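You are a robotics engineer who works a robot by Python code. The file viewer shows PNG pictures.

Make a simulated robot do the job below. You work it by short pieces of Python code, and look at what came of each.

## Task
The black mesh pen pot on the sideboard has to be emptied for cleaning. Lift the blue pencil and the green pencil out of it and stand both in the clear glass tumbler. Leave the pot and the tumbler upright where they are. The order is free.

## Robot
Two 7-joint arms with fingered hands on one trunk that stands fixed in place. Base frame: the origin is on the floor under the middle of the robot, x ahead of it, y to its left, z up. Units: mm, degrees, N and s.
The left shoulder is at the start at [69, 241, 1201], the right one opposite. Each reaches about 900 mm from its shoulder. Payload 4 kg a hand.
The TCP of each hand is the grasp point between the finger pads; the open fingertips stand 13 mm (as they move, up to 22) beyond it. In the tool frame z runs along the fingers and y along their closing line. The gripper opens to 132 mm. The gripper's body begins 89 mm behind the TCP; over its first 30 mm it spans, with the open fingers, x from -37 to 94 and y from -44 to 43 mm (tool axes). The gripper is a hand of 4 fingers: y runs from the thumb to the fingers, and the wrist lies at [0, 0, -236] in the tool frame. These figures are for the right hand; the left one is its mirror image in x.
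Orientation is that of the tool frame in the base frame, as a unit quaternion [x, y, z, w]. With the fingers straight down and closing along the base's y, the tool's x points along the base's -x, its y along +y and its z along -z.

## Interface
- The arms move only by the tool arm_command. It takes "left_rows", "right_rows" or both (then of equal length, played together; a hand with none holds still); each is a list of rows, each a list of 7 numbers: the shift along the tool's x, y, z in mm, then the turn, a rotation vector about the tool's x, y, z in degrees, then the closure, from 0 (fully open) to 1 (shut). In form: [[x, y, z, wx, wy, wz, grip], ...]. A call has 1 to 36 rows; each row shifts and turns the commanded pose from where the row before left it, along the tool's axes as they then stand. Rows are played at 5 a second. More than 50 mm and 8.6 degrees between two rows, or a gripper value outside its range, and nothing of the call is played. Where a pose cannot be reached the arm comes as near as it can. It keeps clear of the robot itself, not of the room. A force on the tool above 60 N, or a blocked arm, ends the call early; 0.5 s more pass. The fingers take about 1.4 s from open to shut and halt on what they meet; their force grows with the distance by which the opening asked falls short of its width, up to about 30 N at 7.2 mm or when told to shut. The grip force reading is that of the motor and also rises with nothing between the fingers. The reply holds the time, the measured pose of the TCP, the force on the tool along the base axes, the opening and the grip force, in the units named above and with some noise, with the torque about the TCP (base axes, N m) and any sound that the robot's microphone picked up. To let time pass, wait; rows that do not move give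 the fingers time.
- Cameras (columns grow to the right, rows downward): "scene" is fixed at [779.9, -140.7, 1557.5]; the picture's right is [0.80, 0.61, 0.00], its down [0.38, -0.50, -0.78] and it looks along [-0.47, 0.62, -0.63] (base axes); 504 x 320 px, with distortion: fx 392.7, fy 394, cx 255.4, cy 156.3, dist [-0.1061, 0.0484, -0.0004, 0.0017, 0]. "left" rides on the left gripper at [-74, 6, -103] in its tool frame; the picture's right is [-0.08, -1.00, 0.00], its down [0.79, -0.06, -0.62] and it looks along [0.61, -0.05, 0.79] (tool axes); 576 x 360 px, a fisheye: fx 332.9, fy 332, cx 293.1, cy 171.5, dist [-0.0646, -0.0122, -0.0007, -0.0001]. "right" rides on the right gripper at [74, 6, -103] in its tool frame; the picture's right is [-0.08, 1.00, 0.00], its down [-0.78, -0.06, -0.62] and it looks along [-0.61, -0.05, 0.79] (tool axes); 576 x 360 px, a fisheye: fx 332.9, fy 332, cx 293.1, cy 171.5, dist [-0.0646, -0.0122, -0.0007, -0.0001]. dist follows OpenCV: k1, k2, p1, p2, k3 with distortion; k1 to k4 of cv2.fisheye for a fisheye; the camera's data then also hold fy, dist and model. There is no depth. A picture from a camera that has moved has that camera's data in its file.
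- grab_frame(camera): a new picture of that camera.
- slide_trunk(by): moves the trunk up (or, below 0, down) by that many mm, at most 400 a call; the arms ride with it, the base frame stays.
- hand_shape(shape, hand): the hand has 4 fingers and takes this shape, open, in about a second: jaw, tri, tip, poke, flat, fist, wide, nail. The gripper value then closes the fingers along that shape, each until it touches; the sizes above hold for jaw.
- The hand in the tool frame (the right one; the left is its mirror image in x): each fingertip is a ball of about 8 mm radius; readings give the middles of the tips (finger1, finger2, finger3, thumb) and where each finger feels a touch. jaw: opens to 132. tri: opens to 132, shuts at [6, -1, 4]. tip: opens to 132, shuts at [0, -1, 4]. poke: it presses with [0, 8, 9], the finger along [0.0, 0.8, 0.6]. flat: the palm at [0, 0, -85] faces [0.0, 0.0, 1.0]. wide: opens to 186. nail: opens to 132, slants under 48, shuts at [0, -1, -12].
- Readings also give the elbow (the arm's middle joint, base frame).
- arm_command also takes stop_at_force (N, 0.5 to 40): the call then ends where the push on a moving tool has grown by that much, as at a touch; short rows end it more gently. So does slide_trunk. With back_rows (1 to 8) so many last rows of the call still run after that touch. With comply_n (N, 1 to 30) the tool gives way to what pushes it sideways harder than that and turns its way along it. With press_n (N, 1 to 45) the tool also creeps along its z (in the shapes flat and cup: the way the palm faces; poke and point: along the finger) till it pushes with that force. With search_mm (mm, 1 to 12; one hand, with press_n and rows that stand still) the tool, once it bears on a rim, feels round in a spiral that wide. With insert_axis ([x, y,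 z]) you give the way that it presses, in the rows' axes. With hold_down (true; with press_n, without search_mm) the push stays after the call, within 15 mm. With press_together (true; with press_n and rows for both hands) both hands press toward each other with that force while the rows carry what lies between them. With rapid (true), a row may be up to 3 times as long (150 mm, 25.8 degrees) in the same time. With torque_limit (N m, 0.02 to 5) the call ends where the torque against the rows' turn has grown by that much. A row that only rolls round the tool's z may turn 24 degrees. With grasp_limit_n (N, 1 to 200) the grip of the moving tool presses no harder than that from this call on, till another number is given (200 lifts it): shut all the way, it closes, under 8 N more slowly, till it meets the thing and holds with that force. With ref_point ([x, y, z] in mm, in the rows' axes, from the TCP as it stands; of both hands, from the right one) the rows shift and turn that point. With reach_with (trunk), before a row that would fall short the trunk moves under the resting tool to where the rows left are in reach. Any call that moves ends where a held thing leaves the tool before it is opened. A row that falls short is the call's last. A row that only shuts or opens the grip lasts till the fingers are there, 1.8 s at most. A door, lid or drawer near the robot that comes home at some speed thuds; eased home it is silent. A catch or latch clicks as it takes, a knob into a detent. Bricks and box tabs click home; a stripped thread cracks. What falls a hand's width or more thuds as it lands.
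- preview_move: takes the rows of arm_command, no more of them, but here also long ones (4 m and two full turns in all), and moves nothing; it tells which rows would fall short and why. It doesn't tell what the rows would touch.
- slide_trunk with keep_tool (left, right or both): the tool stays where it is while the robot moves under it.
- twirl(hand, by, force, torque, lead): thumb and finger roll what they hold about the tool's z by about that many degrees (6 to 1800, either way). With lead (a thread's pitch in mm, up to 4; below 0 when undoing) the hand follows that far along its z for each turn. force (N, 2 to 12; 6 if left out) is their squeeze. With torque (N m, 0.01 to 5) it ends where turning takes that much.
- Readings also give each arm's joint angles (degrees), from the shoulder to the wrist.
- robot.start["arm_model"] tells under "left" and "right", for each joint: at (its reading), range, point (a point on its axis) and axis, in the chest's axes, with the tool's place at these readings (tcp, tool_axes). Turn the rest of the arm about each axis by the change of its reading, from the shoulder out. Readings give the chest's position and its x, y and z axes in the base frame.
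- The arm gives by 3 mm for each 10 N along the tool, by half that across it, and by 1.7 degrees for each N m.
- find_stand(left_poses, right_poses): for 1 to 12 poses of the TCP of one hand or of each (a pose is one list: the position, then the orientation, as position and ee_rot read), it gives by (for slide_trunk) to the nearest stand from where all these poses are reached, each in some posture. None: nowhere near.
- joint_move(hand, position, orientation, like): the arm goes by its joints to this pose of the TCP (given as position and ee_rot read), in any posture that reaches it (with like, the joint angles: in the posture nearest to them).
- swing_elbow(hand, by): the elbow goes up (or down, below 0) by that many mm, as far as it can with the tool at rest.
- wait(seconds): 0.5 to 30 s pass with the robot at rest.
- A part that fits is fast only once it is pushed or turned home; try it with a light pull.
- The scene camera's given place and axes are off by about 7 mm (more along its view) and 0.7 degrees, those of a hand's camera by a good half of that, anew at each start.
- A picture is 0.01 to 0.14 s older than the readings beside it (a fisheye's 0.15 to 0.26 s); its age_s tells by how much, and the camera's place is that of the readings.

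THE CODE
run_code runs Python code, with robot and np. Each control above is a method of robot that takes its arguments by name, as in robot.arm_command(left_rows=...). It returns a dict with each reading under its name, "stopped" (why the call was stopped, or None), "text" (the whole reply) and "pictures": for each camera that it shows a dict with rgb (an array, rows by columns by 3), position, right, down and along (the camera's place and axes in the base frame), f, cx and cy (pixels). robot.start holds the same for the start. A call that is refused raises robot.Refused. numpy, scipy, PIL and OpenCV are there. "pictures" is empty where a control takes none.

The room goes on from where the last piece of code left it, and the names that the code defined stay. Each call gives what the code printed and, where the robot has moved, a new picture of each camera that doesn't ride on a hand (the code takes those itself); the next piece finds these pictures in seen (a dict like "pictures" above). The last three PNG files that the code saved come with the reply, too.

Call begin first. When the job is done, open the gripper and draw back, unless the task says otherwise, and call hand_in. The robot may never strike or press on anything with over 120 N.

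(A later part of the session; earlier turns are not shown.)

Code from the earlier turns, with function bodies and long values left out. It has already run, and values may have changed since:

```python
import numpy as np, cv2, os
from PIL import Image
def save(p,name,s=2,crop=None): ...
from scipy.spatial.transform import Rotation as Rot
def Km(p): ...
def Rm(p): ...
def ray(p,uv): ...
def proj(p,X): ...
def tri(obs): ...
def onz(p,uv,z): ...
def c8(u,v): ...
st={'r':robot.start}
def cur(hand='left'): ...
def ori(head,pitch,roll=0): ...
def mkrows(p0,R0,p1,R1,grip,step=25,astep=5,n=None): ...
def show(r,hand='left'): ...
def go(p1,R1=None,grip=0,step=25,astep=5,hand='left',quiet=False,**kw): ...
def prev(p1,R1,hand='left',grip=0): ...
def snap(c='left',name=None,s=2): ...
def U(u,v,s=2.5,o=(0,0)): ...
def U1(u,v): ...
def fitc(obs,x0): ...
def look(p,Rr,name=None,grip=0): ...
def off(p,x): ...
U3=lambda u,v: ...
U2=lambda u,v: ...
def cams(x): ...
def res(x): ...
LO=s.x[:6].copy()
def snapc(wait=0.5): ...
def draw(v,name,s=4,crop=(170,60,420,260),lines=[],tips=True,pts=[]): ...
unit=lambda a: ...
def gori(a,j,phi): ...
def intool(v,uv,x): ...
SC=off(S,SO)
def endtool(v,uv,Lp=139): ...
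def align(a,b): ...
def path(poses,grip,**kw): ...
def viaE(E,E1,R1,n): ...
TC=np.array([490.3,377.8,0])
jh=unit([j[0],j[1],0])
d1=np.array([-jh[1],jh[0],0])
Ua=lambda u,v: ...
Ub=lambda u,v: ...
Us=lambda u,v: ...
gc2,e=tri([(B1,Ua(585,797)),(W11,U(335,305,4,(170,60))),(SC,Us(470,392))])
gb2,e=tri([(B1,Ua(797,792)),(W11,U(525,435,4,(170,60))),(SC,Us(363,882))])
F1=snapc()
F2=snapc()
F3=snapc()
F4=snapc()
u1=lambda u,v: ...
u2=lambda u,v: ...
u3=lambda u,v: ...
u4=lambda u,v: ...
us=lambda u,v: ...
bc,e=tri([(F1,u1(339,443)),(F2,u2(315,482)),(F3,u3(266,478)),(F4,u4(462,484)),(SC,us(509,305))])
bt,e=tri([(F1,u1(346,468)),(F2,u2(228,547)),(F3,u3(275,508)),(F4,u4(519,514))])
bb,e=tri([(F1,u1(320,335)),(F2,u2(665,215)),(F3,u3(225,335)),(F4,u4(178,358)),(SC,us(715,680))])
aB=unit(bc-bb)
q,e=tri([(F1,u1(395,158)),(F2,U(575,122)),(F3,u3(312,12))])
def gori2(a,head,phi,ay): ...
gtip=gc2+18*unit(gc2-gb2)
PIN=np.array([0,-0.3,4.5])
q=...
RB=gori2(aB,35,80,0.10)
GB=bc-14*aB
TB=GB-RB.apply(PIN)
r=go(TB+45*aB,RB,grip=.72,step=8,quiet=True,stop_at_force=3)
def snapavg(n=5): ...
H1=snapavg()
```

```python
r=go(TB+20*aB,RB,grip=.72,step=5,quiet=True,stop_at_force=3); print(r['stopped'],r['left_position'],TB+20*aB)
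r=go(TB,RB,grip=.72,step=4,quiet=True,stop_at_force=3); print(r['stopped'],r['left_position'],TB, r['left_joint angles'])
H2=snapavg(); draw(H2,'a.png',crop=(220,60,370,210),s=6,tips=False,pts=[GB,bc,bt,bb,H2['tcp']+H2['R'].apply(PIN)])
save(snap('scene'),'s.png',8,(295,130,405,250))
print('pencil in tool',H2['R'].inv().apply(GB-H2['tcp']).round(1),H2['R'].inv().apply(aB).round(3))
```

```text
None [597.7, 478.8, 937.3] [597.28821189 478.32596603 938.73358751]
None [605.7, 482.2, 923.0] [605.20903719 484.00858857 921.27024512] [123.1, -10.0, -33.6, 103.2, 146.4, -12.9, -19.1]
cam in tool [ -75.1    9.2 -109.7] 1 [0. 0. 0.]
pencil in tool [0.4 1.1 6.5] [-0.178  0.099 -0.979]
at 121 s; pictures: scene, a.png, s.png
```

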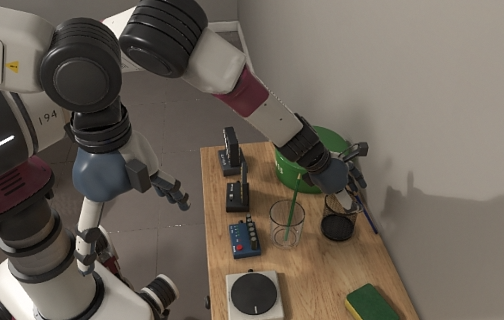

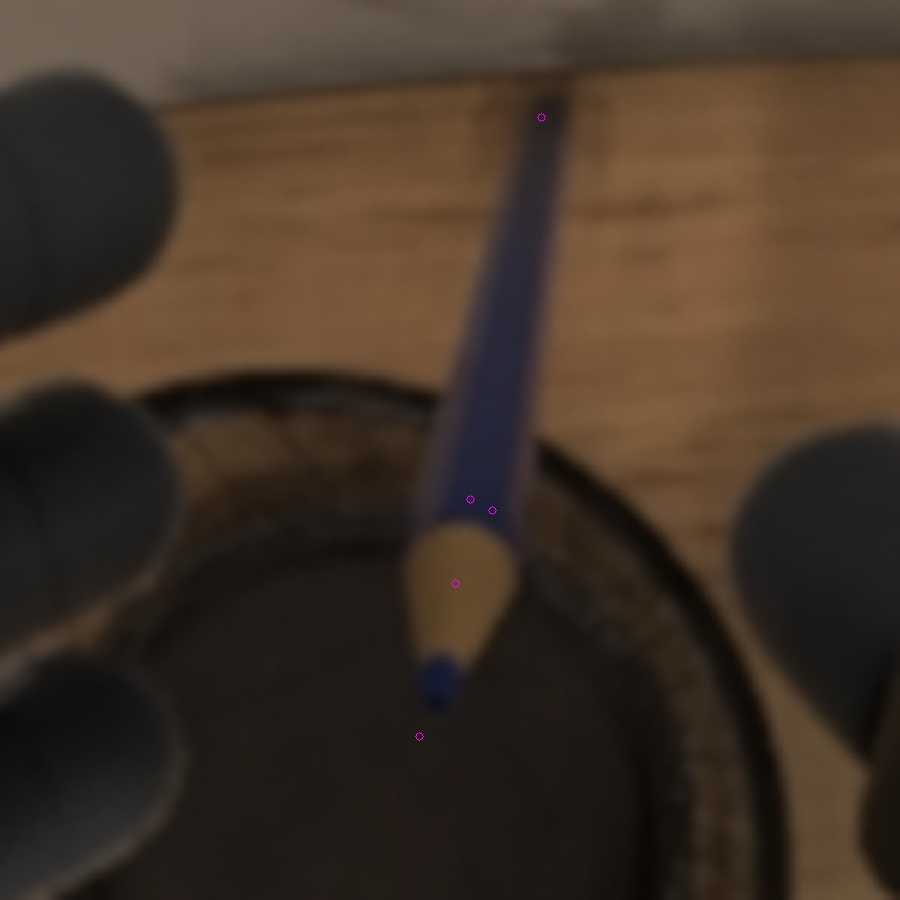

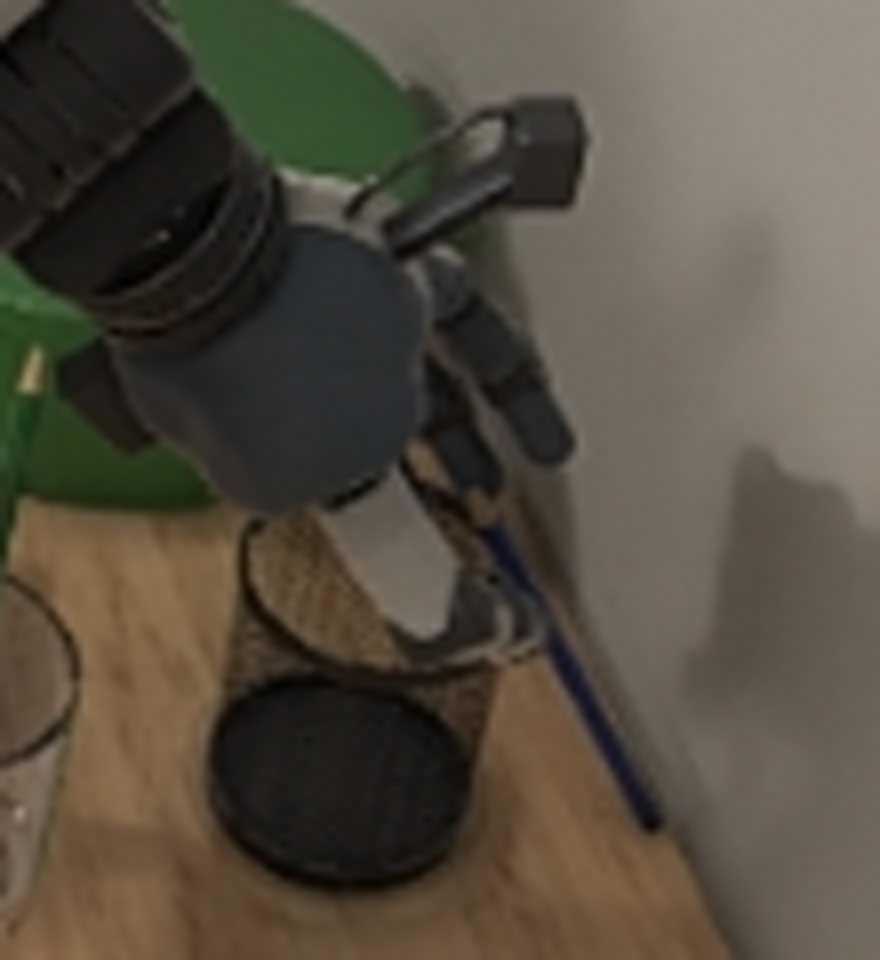

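```python
def enh(v,name,crop=(278,90,322,185),s=10):
    im=v['rgb'][crop[1]:crop[3],crop[0]:crop[2]].astype(float)
    im=np.clip((im-20)*3.0,0,255).astype(np.uint8)
    return cv2.resize(im,None,fx=s,fy=s,interpolation=cv2.INTER_CUBIC)
e1=enh(H2,'')
RB2=Rot.from_rotvec(np.radians(18)*aB)*RB; TB2=GB-RB2.apply(PIN)
p,Rc=cur(); print(robot.preview_move(left_rows=mkrows(p,Rc,TB2,RB2,.72,astep=2))['text'], 'green tip in tool',RB2.inv().apply(gtip-TB2).round())
r=go(TB2,RB2,grip=.72,step=4,astep=2,quiet=True,stop_at_force=3); print(r['stopped'],r['left_position'],TB2, r['left_joint angles'])
H3=snapavg(8); draw(H3,'a.png',crop=(220,60,370,210),s=6,tips=False,pts=[GB,bc,bt,bb])
Image.fromarray(np.hstack([e1,enh(H3,'')])).save('b.png')
print('pencil in tool',H3['R'].inv().apply(GB-H3['tcp']).round(1),H3['R'].inv().apply(aB).round(3))
```

```text
every row is in reach
left fingertips at the last pose, as now bent (base frame): [[597.0, 518.0, 930.0], [587.0, 502.0, 916.0], [576.0, 488.0, 902.0], [630.0, 469.0, 921.0]] green tip in tool [ 58.  79. -99.]
None [605.6, 483.8, 920.5] [605.40295538 483.85792361 921.30917352] [123.5, -7.6, -30.6, 100.0, 143.7, -5.6, -0.4]
cam in tool [ -75.4    7.6 -109.1] 1 [0. 0. 0.]
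pencil in tool [-0.3 -0.2  3.8] [-0.172  0.094 -0.981]
at 123 s; pictures: scene, a.png, b.png
```

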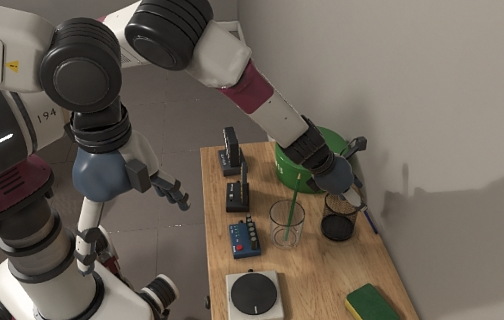

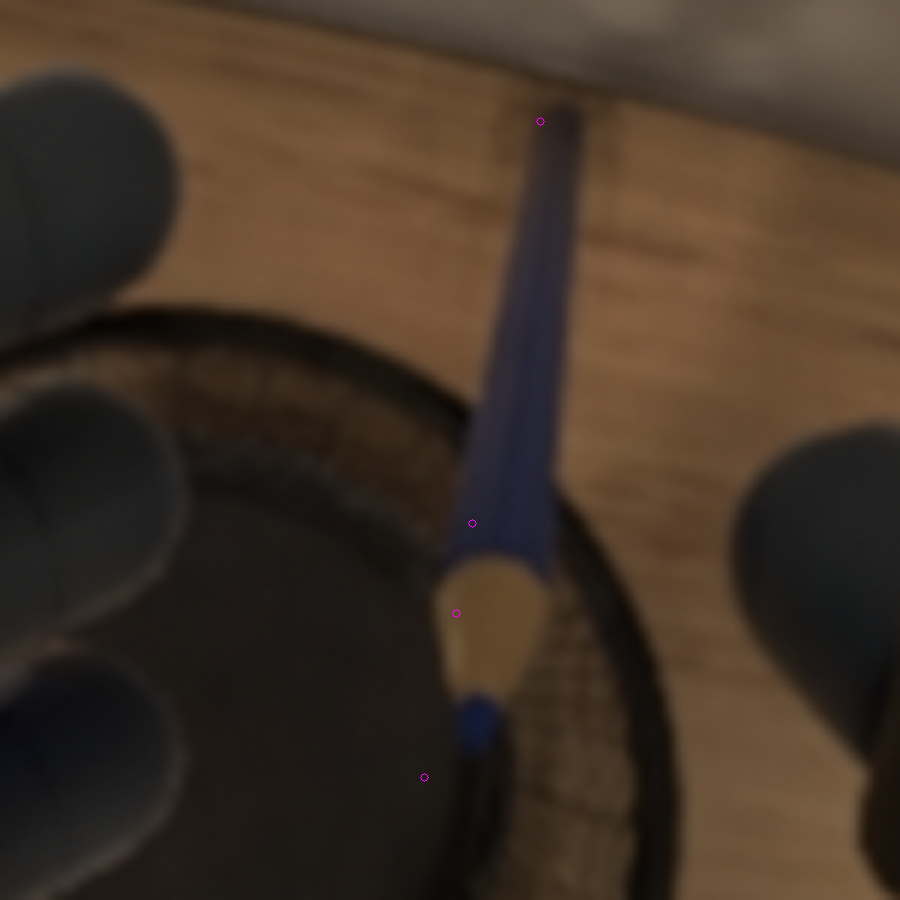

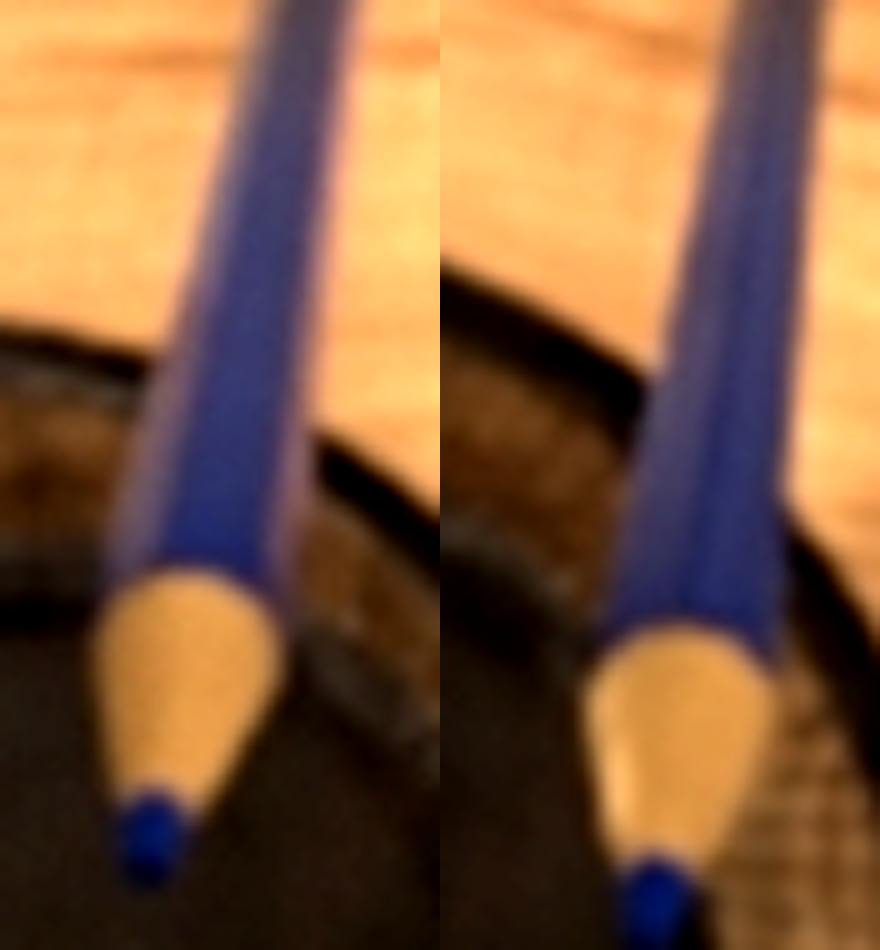

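```python
r=robot.arm_command(left_rows=[[-0.2,-1.4,0,0,0,0,.72],[-0.1,-1.3,0,0,0,0,.72],[0,0,0,0,0,0,.72]]); st['r']=r
r=robot.arm_command(left_rows=[[0,0,0,0,0,0,.80],[0,0,0,0,0,0,.86],[0,0,0,0,0,0,.86]]); st['r']=r; show(r)
H4=snapavg(6); draw(H4,'a.png',crop=(220,60,370,210),s=6,tips=False,pts=[GB,bc,bt,bb])
print('pencil in tool',H4['R'].inv().apply(GB-H4['tcp']).round(1),H4['R'].inv().apply(aB).round(3))
# joint triangulation of the collar with the near views
u6=lambda u,v:U(u,v,6,(220,60))
print(tri([(F1,u1(339,443)),(F2,u2(315,482)),(F3,u3(266,478)),(F4,u4(462,484)),(SC,us(509,305)),(H1,u6(531,366)),(H2,u6(461,577)),(H3,u6(493,610))]),bc)
```

```text
stopped None t 126.7
  position [607.9, 483.0, 921.7]
  ee_rot [-0.435, 0.84, 0.119, 0.302]
  wrist_force [0.6, -0.4, 0.0]
  finger_gap 17.4
  finger_force 0.0
  fingertips [[-23.3, 16.4, 4.6], [0.3, 16.8, 5.0], [22.9, 17.4, 4.3], [-0.2, -17.3, 3.6]]
  joint angles [123.6, -7.5, -30.2, 99.6, 143.5, -5.0, -0.3]
  elbow [379.1, 212.7, 1348.4]
 * left_mean force [0.0, -0.05, -0.07]
 * right_mean force [-0.14, -0.04, 0.05]
 * left joints allow a turn about the tool's z of [80.0, -190.0]
cam in tool [ -74.5    7.4 -109.7] 1 [0. 0. 0.]
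pencil in tool [0.8 2.3 4.2] [-0.173  0.096 -0.98 ]
(array([602.2, 481.6, 930.2]), [0.9, 0.9, 0.8, 0.2, 1.4, 0.3, 0.3, 1.9]) [601.9 481.8 930. ]
at 127 s; pictures: scene, a.png
```

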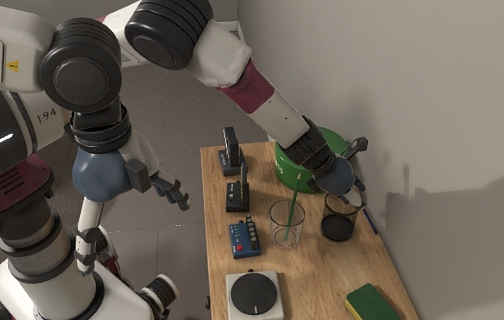

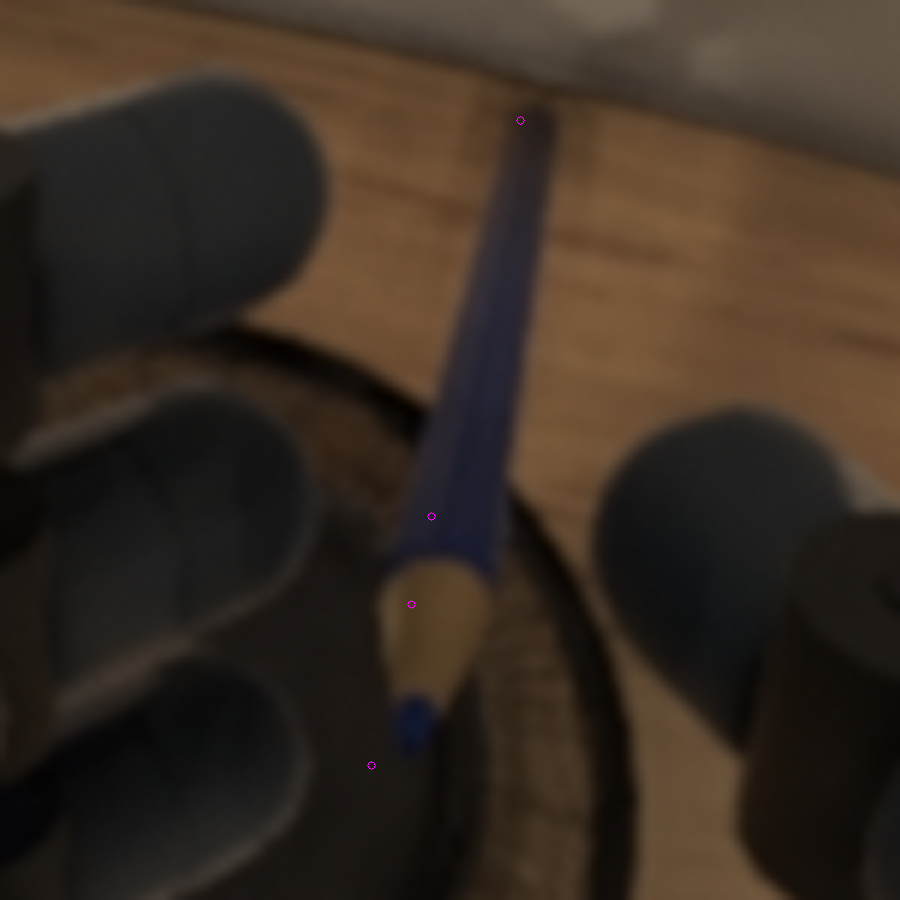

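```python
r=robot.arm_command(left_rows=[[0,0,0,0,0,0,1.0]]*3,grasp_limit_n=3.5); st['r']=r; show(r)
H5=snapavg(4); draw(H5,'a.png',crop=(220,60,370,210),s=6,tips=False)
for i in range(3):
    r=robot.wait(seconds=1.5); st['r']=r; print(r['left_finger_gap'],r['left_finger_force'],r.get('left_touch'),r['left_mean force'])
H6=snapavg(4); draw(H6,'b.png',crop=(220,60,370,210),s=6,tips=False)
```

```text
stopped None t 128.8
  position [607.9, 483.0, 921.8]
  ee_rot [-0.435, 0.84, 0.119, 0.302]
  wrist_force [0.4, -0.9, -0.3]
  finger_gap 0.3
  finger_force 3.6
  fingertips [[-23.1, 6.1, 4.7], [0.5, 9.9, 5.9], [23.3, 5.1, 5.4], [0.5, -11.1, 4.1]]
  joint angles [123.7, -7.5, -30.2, 99.6, 143.5, -5.0, -0.3]
  elbow [379.1, 212.7, 1348.4]
 * left_mean force [-0.03, 0.07, 0.01]
 * left_touch [None, [-1.5, 3.8, 4.9], None, [-0.9, -3.4, 4.7]]
 * right_mean force [-0.1, -0.23, -0.05]
 * left joints allow a turn about the tool's z of [80.0, -190.0]
cam in tool [ -74.4    7.2 -109.7] 1 [0. 0. 0.]
0.3 3.0 [None, [0.0, 4.2, 5.7], None, [-0.5, -2.8, 4.8]] [-0.04, 0.26, 0.02]
0.5 3.5 [None, [-0.8, 4.9, 5.3], None, [-1.8, -3.6, 5.5]] [-0.2, 0.07, -0.15]
0.5 3.3 [None, [-1.6, 4.1, 5.5], None, [-1.8, -3.1, 4.8]] [0.07, 0.07, 0.18]
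cam in tool [ -74.4    7.2 -109.7] 1 [0. 0. 0.]
at 134 s; pictures: scene, a.png, b.png
```

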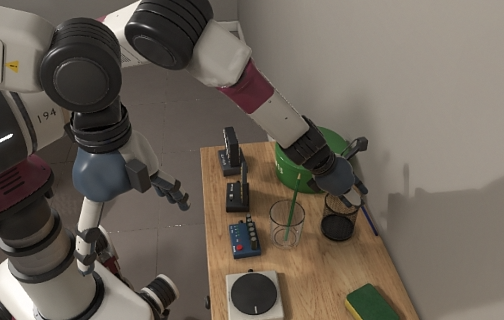

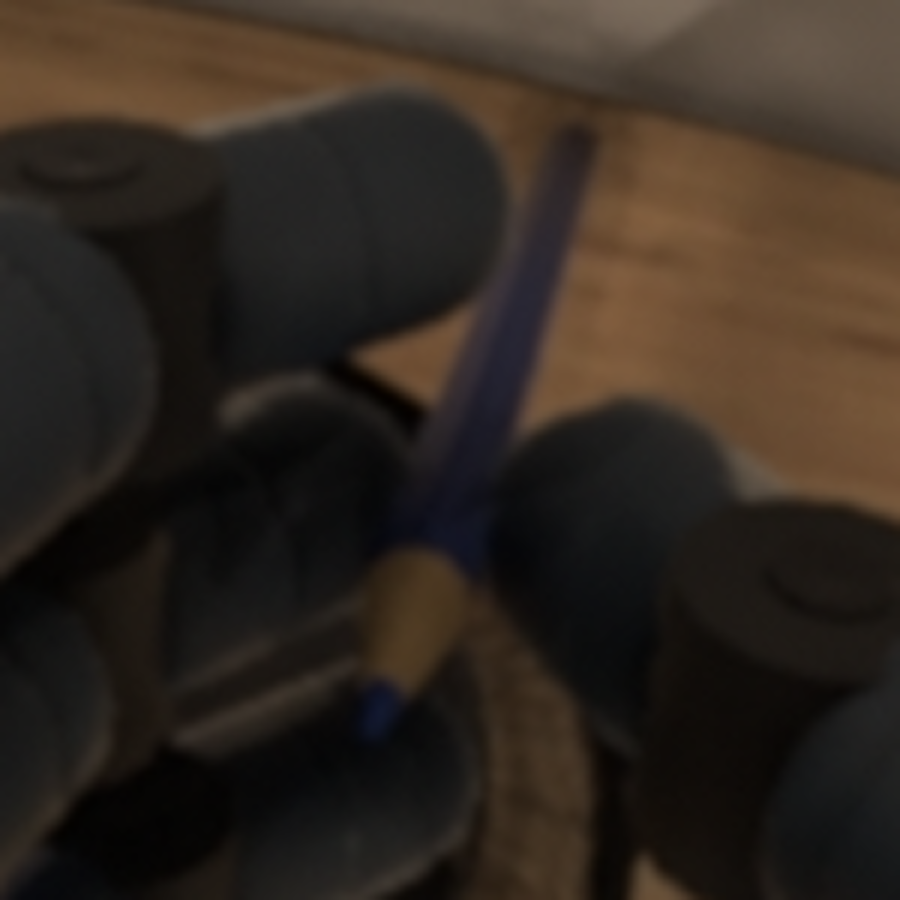

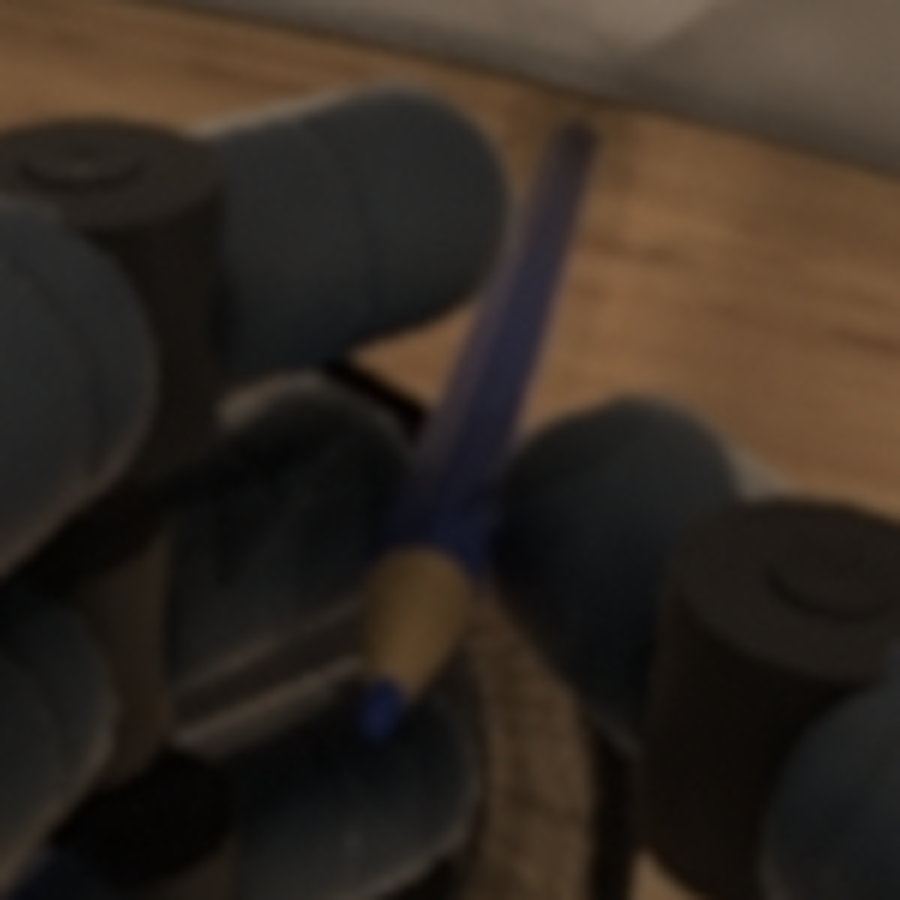

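```python
PIN=np.array([-1,0.4,5.0])
def endtool(v,uv,Lp):
    o,d=ray(v,uv); o=v['R'].inv().apply(o-v['tcp']); d=v['R'].inv().apply(d); c=PIN
    b=(o-c)@d; t=-b+np.sqrt(b*b-((o-c)@(o-c)-Lp*Lp)); return o+t*d
E=endtool(H6,u6(577,142),135.5); p,Rc=cur(); Ew=p+Rc.apply(E); a=unit(Rc.apply(PIN-E)); print(E,Ew,a)
def held(r):
    t=r.get('left_touch'); return bool(t) and t[1] is not None and t[3] is not None and abs(t[1][0])<3.5 and abs(t[3][0])<3.8
def step(E1,a1,n,extra=None):
    p,Rc=cur(); a0=unit(Rc.apply(PIN-E)); a1=unit(a1)
    R1=(align(a0,a1) if np.linalg.norm(np.cross(a0,a1))>1e-6 else Rot.identity())*Rc
    if extra: R1=Rot.from_rotvec(np.radians(extra)*a1)*R1
    ps=viaE(E,E1,R1,n); rows=path(ps,1)
    pv=robot.preview_move(left_rows=rows)['text']
    assert 'every row' in pv,pv
    r=robot.arm_command(left_rows=rows); st['r']=r; p,Rc=cur()
    print(r['stopped'],'tcp',p,'foot',(p+Rc.apply(E)).round(1),r.get('left_touch'),r['left_finger_force'],r['left_wrist_force'],r['left_joint angles'])
    assert held(r),'grip changed'
rimq=Ew+a*(893-Ew[2])/a[2]; out=unit([rimq[0]-575.6,rimq[1]-479.6,0]); print(rimq,out)
hz=unit([Ew[0]-rimq[0],Ew[1]-rimq[1],0]); D=np.hypot(*(Ew-rimq)[:2]); print(D)
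rq=rimq+3*out
E1=np.array([*(rimq+hz*(D-10))[:2],Ew[2]+4]); step(E1,rq-E1,6)
H7=snapavg(3); draw(H7,'a.png',crop=(220,60,370,210),s=6,tips=False); print(st['r'].get('left_touch'))
```

```text
[ 26.34282958 -18.25980402 136.39418322] [666.05247249 517.90388205 799.20005183] [-0.41339828 -0.23391071  0.87999298]
[621.98764684 492.97094221 893.        ] [0.96087934 0.27696732 0.        ]
50.6296390379915
None tcp [610.9 483.2 932.4] foot [658.  513.1 803.9] [None, [-0.6, 3.8, 5.6], None, [-1.0, -3.1, 4.5]] 3.5 [-0.4, 1.3, 0.0] [129.1, 2.2, -21.3, 95.4, 137.7, 7.7, -5.8]
cam in tool [ -73.8    8.4 -109.6] 1 [0. 0. 0.]
[None, [-1.0, 3.4, 5.9], None, [-1.0, -2.8, 5.3]]
at 136 s; pictures: scene, a.png
```

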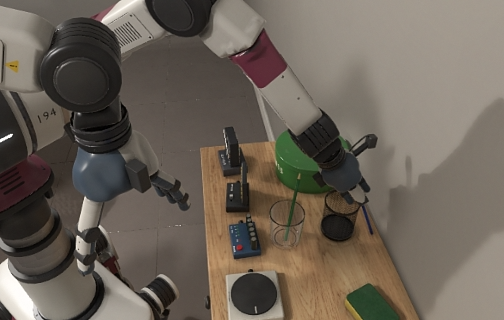

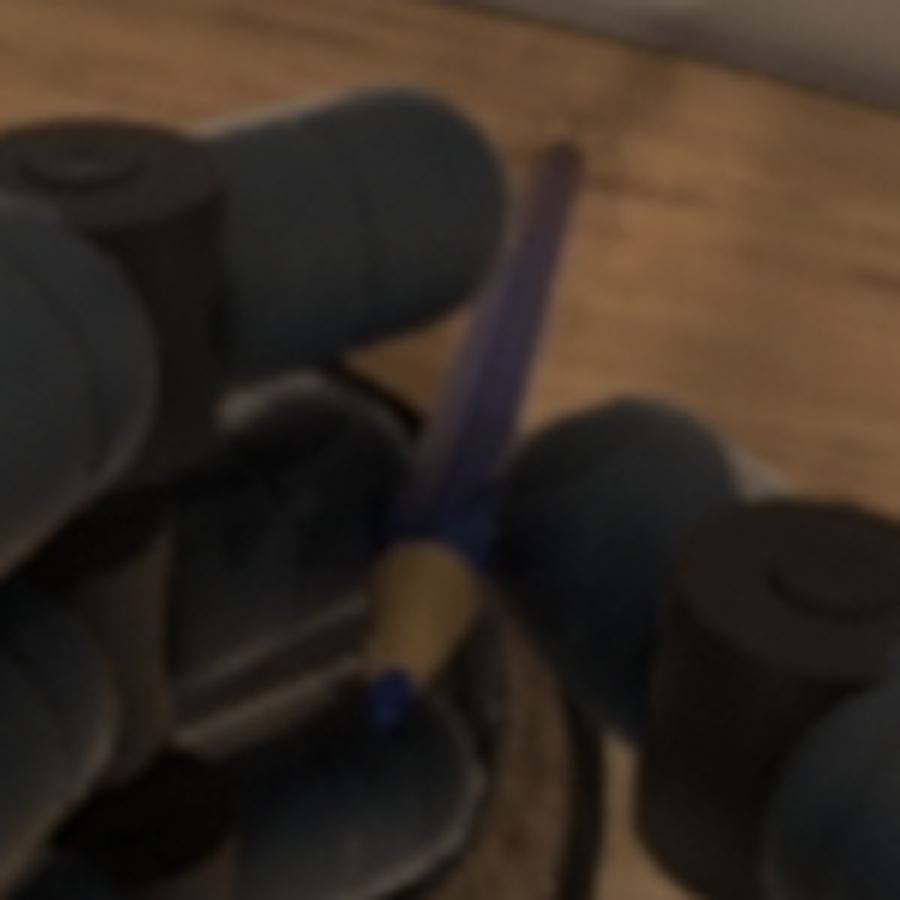

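```python
E=endtool(H7,u6(564,162),136); p,Rc=cur(); Ew=p+Rc.apply(E); a=unit(Rc.apply(PIN-E)); print(Ew,a)
step([Ew[0]+6,Ew[1]-20,806],a,6)
step([Ew[0]+8,Ew[1]-55,807],a,8)
step([650,415,808],a,9)
H8=snapavg(3); draw(H8,'a.png',crop=(220,60,370,210),s=6,tips=False); print(st['r'].get('left_touch'))
save(snap('scene'),'s.png',6,(240,110,410,280))
```

```text
[654.97297019 511.22981654 802.22638141] [-0.30770493 -0.1857373   0.93317701]
None tcp [615.9 463.2 935.4] foot [659.6 491.5 804.8] [None, [-1.2, 4.1, 6.5], None, [-1.2, -2.5, 5.3]] 3.1 [0.1, 0.3, 0.4] [129.6, 0.3, -19.9, 95.4, 138.2, 9.3, -4.4]
None tcp [621.1 427.1 937. ] foot [664.4 455.6 806.3] [None, [-1.6, 4.3, 5.9], None, [-1.1, -3.0, 4.9]] 3.4 [-0.2, 0.7, -0.5] [130.1, -3.6, -17.7, 96.1, 139.1, 11.5, -1.4]
None tcp [604.9 385.7 939.3] foot [648.2 414.2 808.6] [None, [-0.6, 3.4, 5.9], None, [-0.8, -3.2, 5.8]] 3.6 [0.2, -0.1, -0.6] [133.1, -9.2, -15.8, 101.7, 136.0, 11.0, 6.7]
cam in tool [ -74.5    8.2 -108.8] 1 [0. 0. 0.]
[None, [-0.6, 3.7, 5.7], None, [-0.2, -2.9, 5.3]]
at 142 s; pictures: scene, a.png, s.png
```

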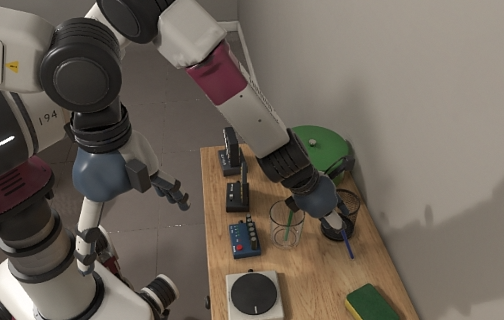

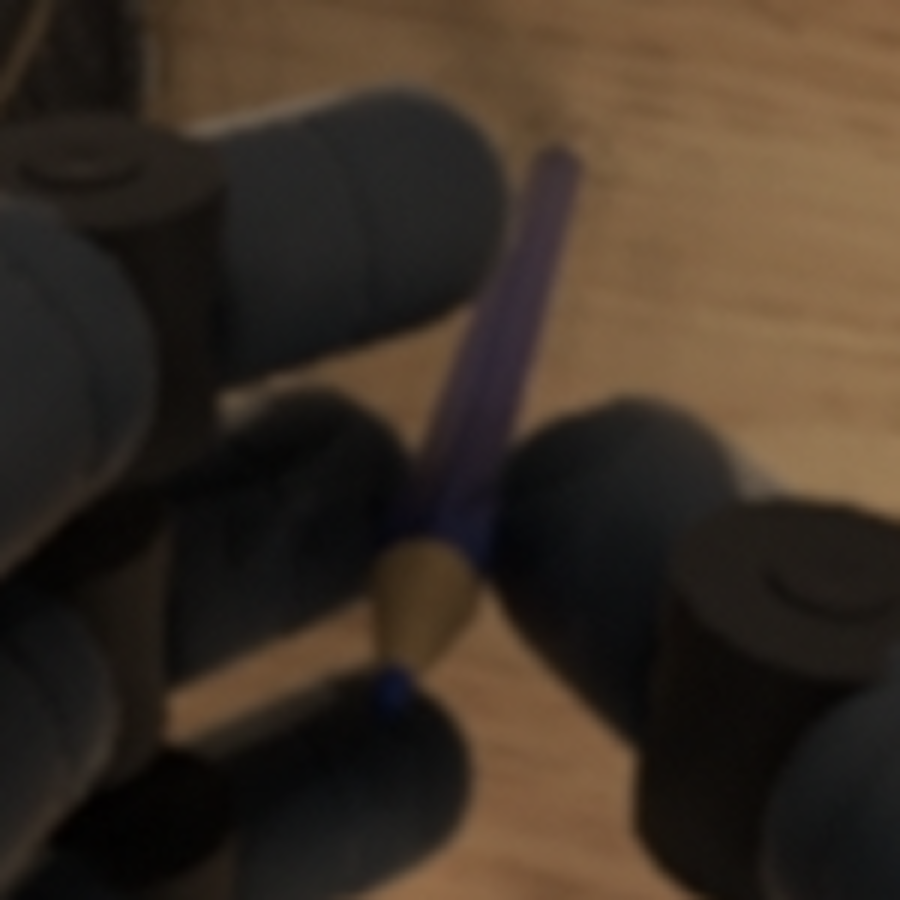

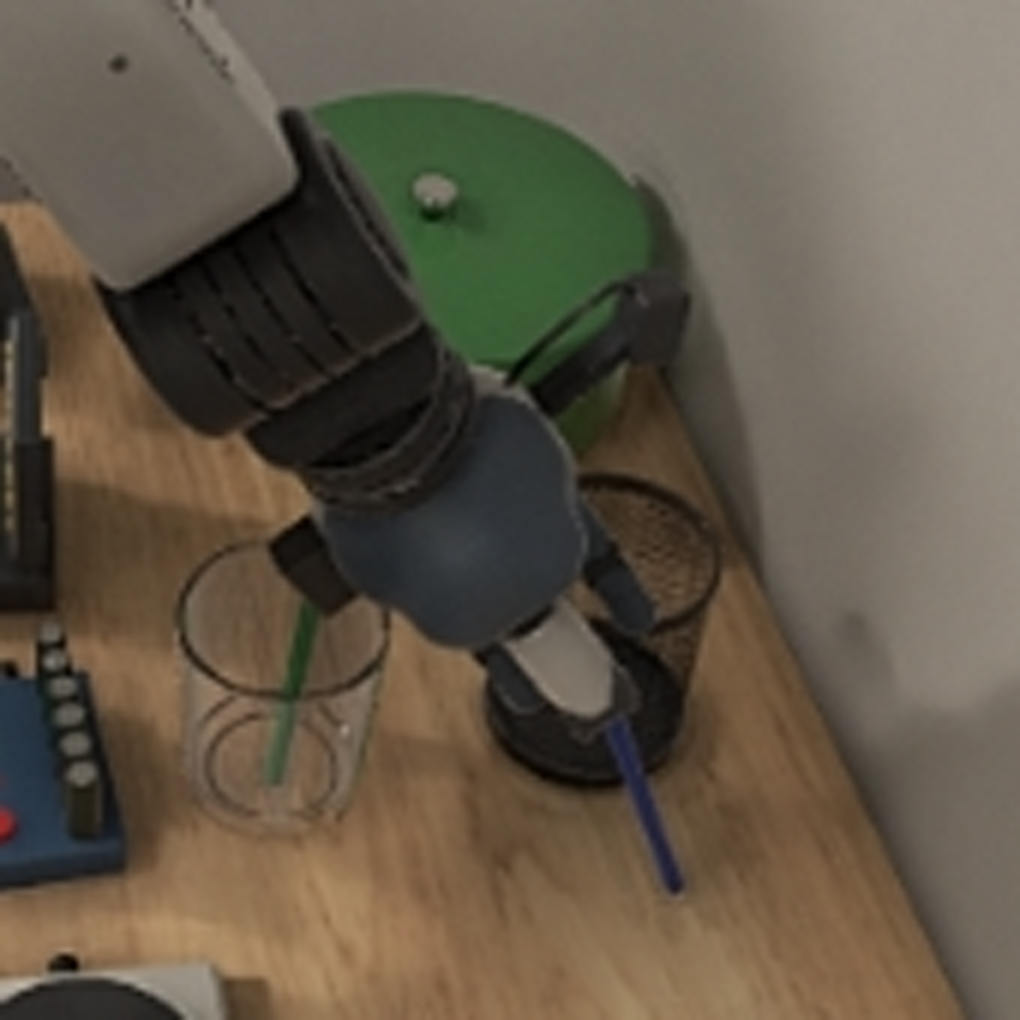

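```python
E=endtool(H8,u6(560,163),136); p,Rc=cur(); Ew=p+Rc.apply(E); a=unit(Rc.apply(PIN-E)); print(Ew,a)
up=np.array([0,0,1.])
step([600,385,830],unit(a+up),8,extra=-12)
step([575,378,920],up,12,extra=-15)
tgt=TC-10*jh
step([tgt[0],tgt[1],920],up,10)
H9=snapavg(3); draw(H9,'a.png',crop=(170,40,420,290),s=4,tips=False,pts=[TC+[0,0,888],tgt+[0,0,888],tgt+[0,0,812]]); print(st['r'].get('left_touch'))
save(snap('scene'),'s.png',6,(230,90,390,260)); print(cur()[1].as_matrix().T.round(2))
```

```text
[648.39254914 415.01783442 808.14349827] [-0.30282044 -0.19075463  0.93376252]
None tcp [578.  370.6 968.1] foot [600.5 386.1 830.2] [None, [-0.4, 4.2, 6.8], None, [-1.0, -3.8, 5.4]] 3.1 [0.2, -1.0, -0.6] [142.3, 4.8, -4.5, 104.3, 130.8, 24.0, -11.7]
None tcp [ 573.5  375.  1061. ] foot [574.5 376.2 920.4] [None, [-1.1, 3.7, 4.8], None, [-0.9, -2.8, 5.5]] 3.4 [0.6, 0.5, -0.2] [152.2, 21.8, 6.8, 97.0, 134.8, 48.9, -42.6]
None tcp [ 478.   376.4 1058. ] foot [479.9 379.2 917.5] [None, [-0.3, 4.1, 6.4], None, [-0.8, -3.1, 5.0]] 3.8 [-0.3, -0.6, -0.4] [165.4, 21.4, -0.9, 118.4, 129.5, 40.7, -35.5]
cam in tool [ -74.4    6.8 -110.1] 1 [0. 0. 0.]
[None, [-1.1, 4.1, 5.5], None, [-0.2, -3.2, 4.9]]
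[[-0.89 -0.4  -0.23]
 [-0.44  0.89  0.12]
 [ 0.16  0.21 -0.96]]
at 150 s; pictures: scene, a.png, s.png
```

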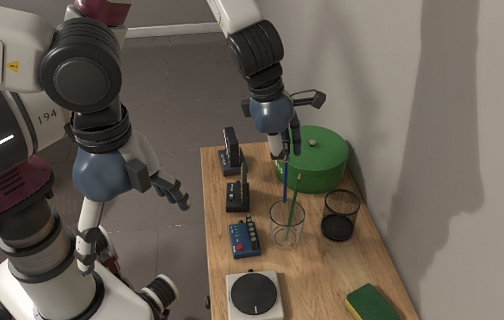

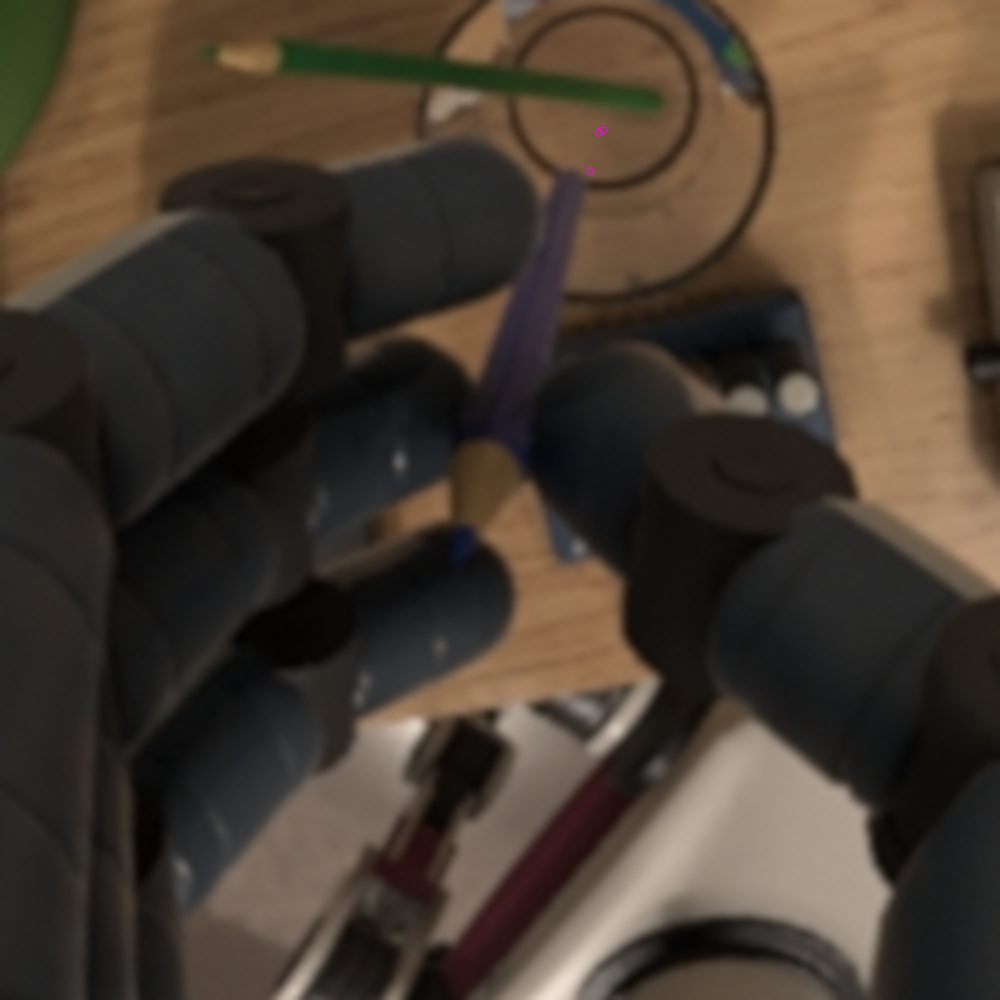

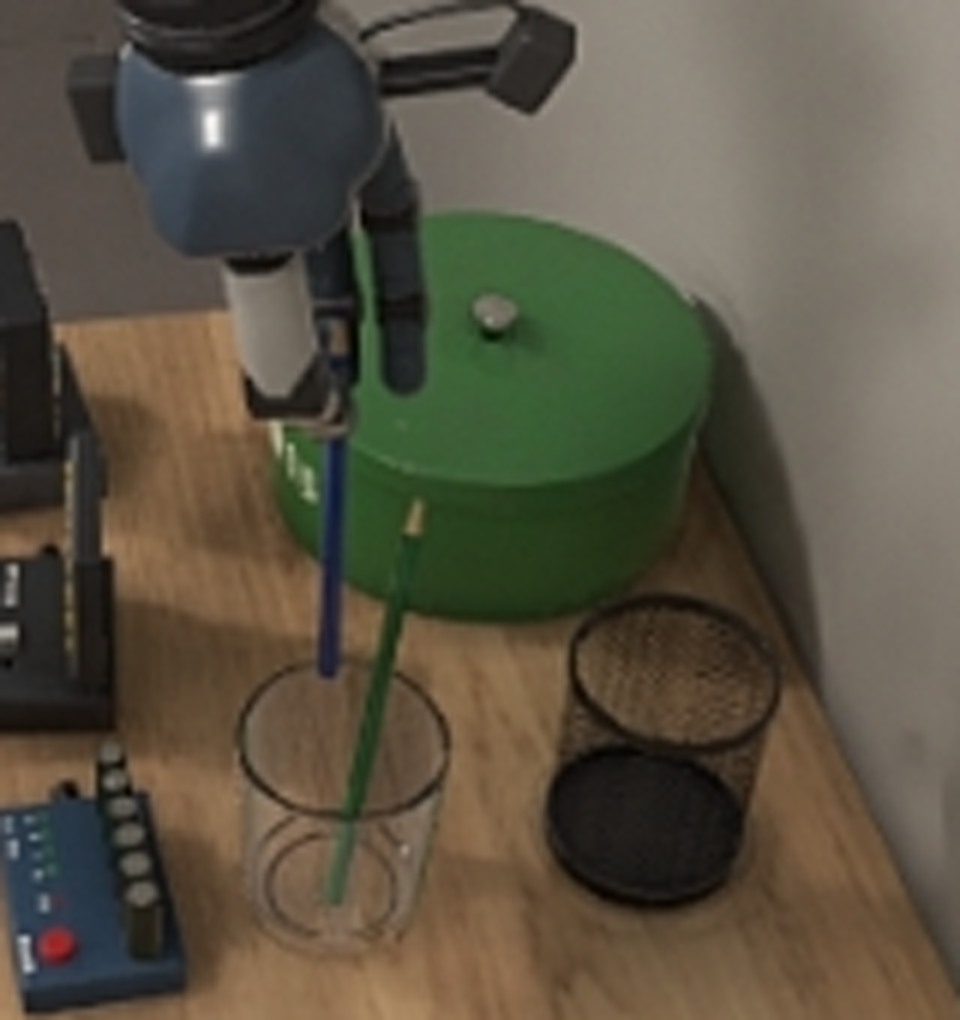

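```python
uh=lambda u,v:U(u,v,4,(170,40))
E=endtool(H9,uh(570,183),136); p,Rc=cur(); print(E,p+Rc.apply(E),tri([(H9,uh(570,183)),(SC,U(327,672,6,(230,90)))]))
for q in [onz(H9,uh(657,102),812.5),onz(H9,uh(280,58),943.4)]: print('green',q,'jh',round((q-TC)@jh,1),'d1',round((q-TC)@d1,1))
t0=TC-9*jh+4*d1
step([t0[0],t0[1],865],up,7)
at=np.cos(np.radians(23))*up-np.sin(np.radians(23))*d1
t1=TC-8*jh+15*d1
step([t1[0],t1[1],824],at,12,extra=-8)
H10=snapavg(3); draw(H10,'a.png',crop=(170,10,450,290),s=3.5,tips=False); print(st['r'].get('left_touch'))
save(snap('scene'),'s.png',6,(220,110,380,280))
```

```text
[ 29.57016525 -16.26746709 136.46733639] [480.69809996 378.99282245 917.36224165] (array([480.3, 378.8, 918.7]), [0.7, 0.7])
green [496.6 366.5 812.5] jh 3.3 d1 -12.5
green [478.4 437.9 943.4] jh 3.2 d1 61.2
None tcp [ 480.3  374.9 1005.7] foot [481.8 376.4 865.1] [None, [-1.0, 3.9, 6.2], None, [-1.2, -1.9, 6.3]] 3.9 [0.5, 1.2, 0.3] [158.3, 19.6, -2.6, 119.3, 125.8, 32.6, -30.9]
None tcp [490.  335.5 953.3] foot [478.4 390.8 824.6] [None, [-1.0, 4.3, 5.4], None, [-0.7, -2.9, 4.3]] 3.6 [0.0, 0.1, -0.3] [142.5, -6.7, 1.1, 115.6, 121.2, 34.5, -17.0]
cam in tool [ -74.3    8.1 -109.7] 1 [0. 0. 0.]
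[None, [-0.5, 4.1, 5.4], None, [-0.8, -2.5, 5.7]]
at 155 s; pictures: scene, a.png, s.png
```

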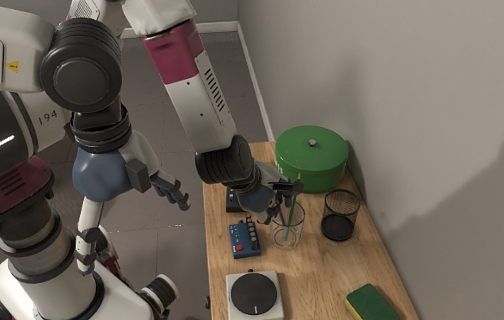

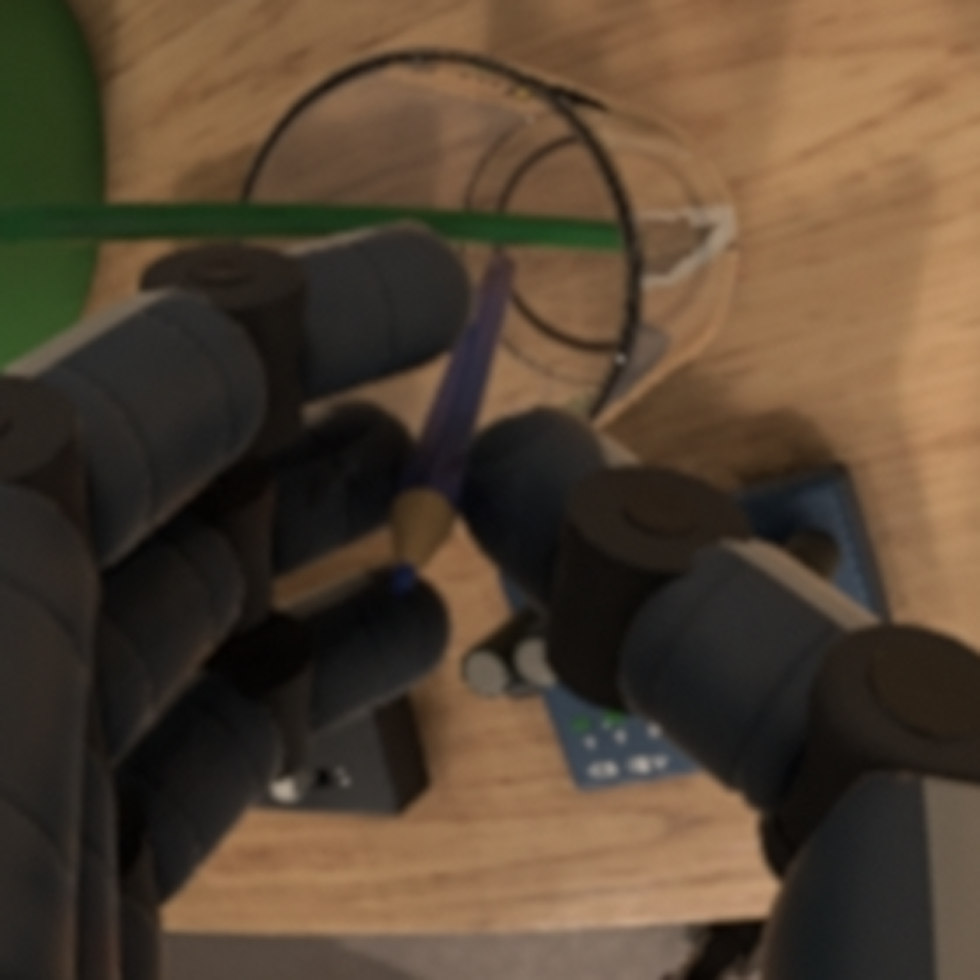

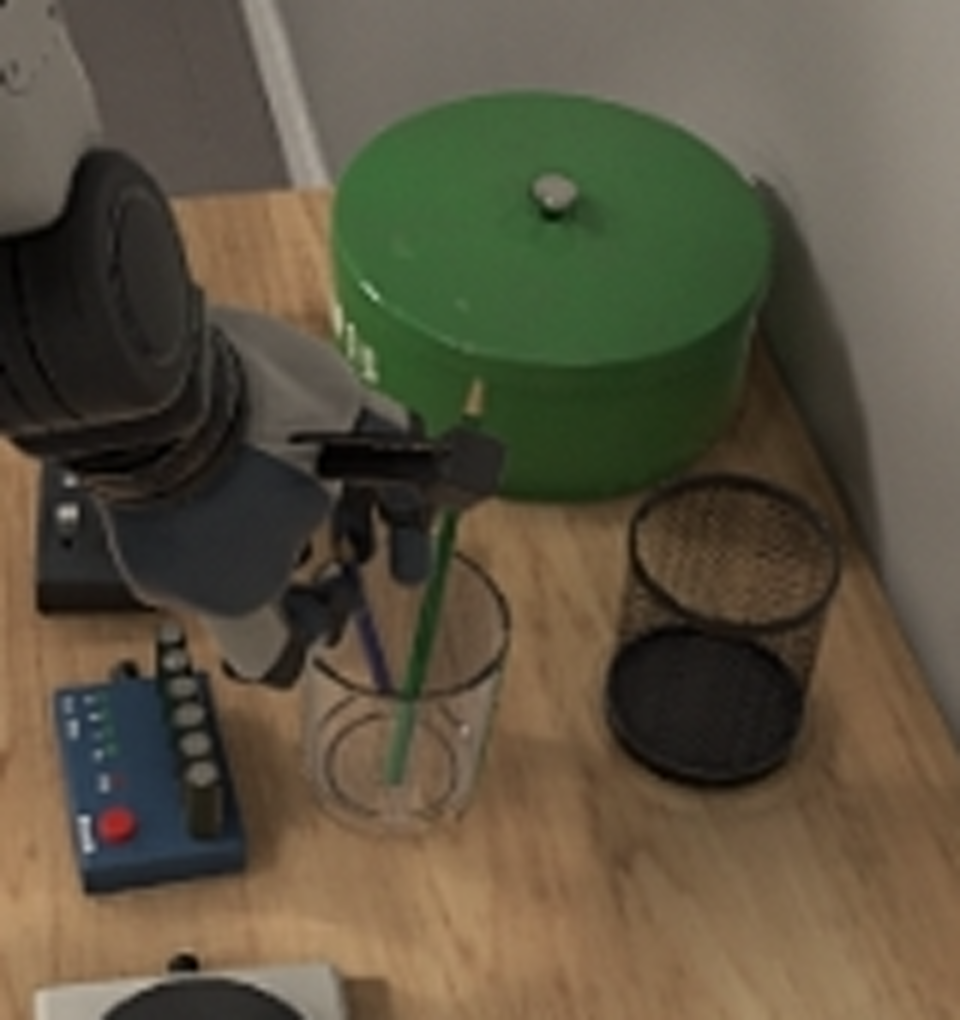

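```python
p,Rc=cur()
r=go(p+[0,0,-14],Rc,grip=1,step=1.2,stop_at_force=1.2,quiet=True); print(r['stopped'],r['left_position'],r.get('left_touch'))
w=robot.wait(seconds=0.8); st['r']=w; p,Rc=cur(); print(w['left_mean force'],p+Rc.apply(E))
H11=snapavg(3); draw(H11,'a.png',crop=(170,10,450,290),s=3.5,tips=False)
```

```text
stopped in row 12 (left hand): the force on the tool changed by as much as was asked; the commanded pose now lies on the row's line, as far along as the tool got [490.7, 336.9, 941.0] [None, [-1.2, 4.0, 5.8], None, [-1.1, -3.2, 5.0]]
[0.29, -0.4, 0.69] [479.09001526 392.29671228 812.37610585]
cam in tool [ -74.3    6.9 -108.5] 1 [0. 0. 0.]
at 160 s; pictures: scene, a.png
```

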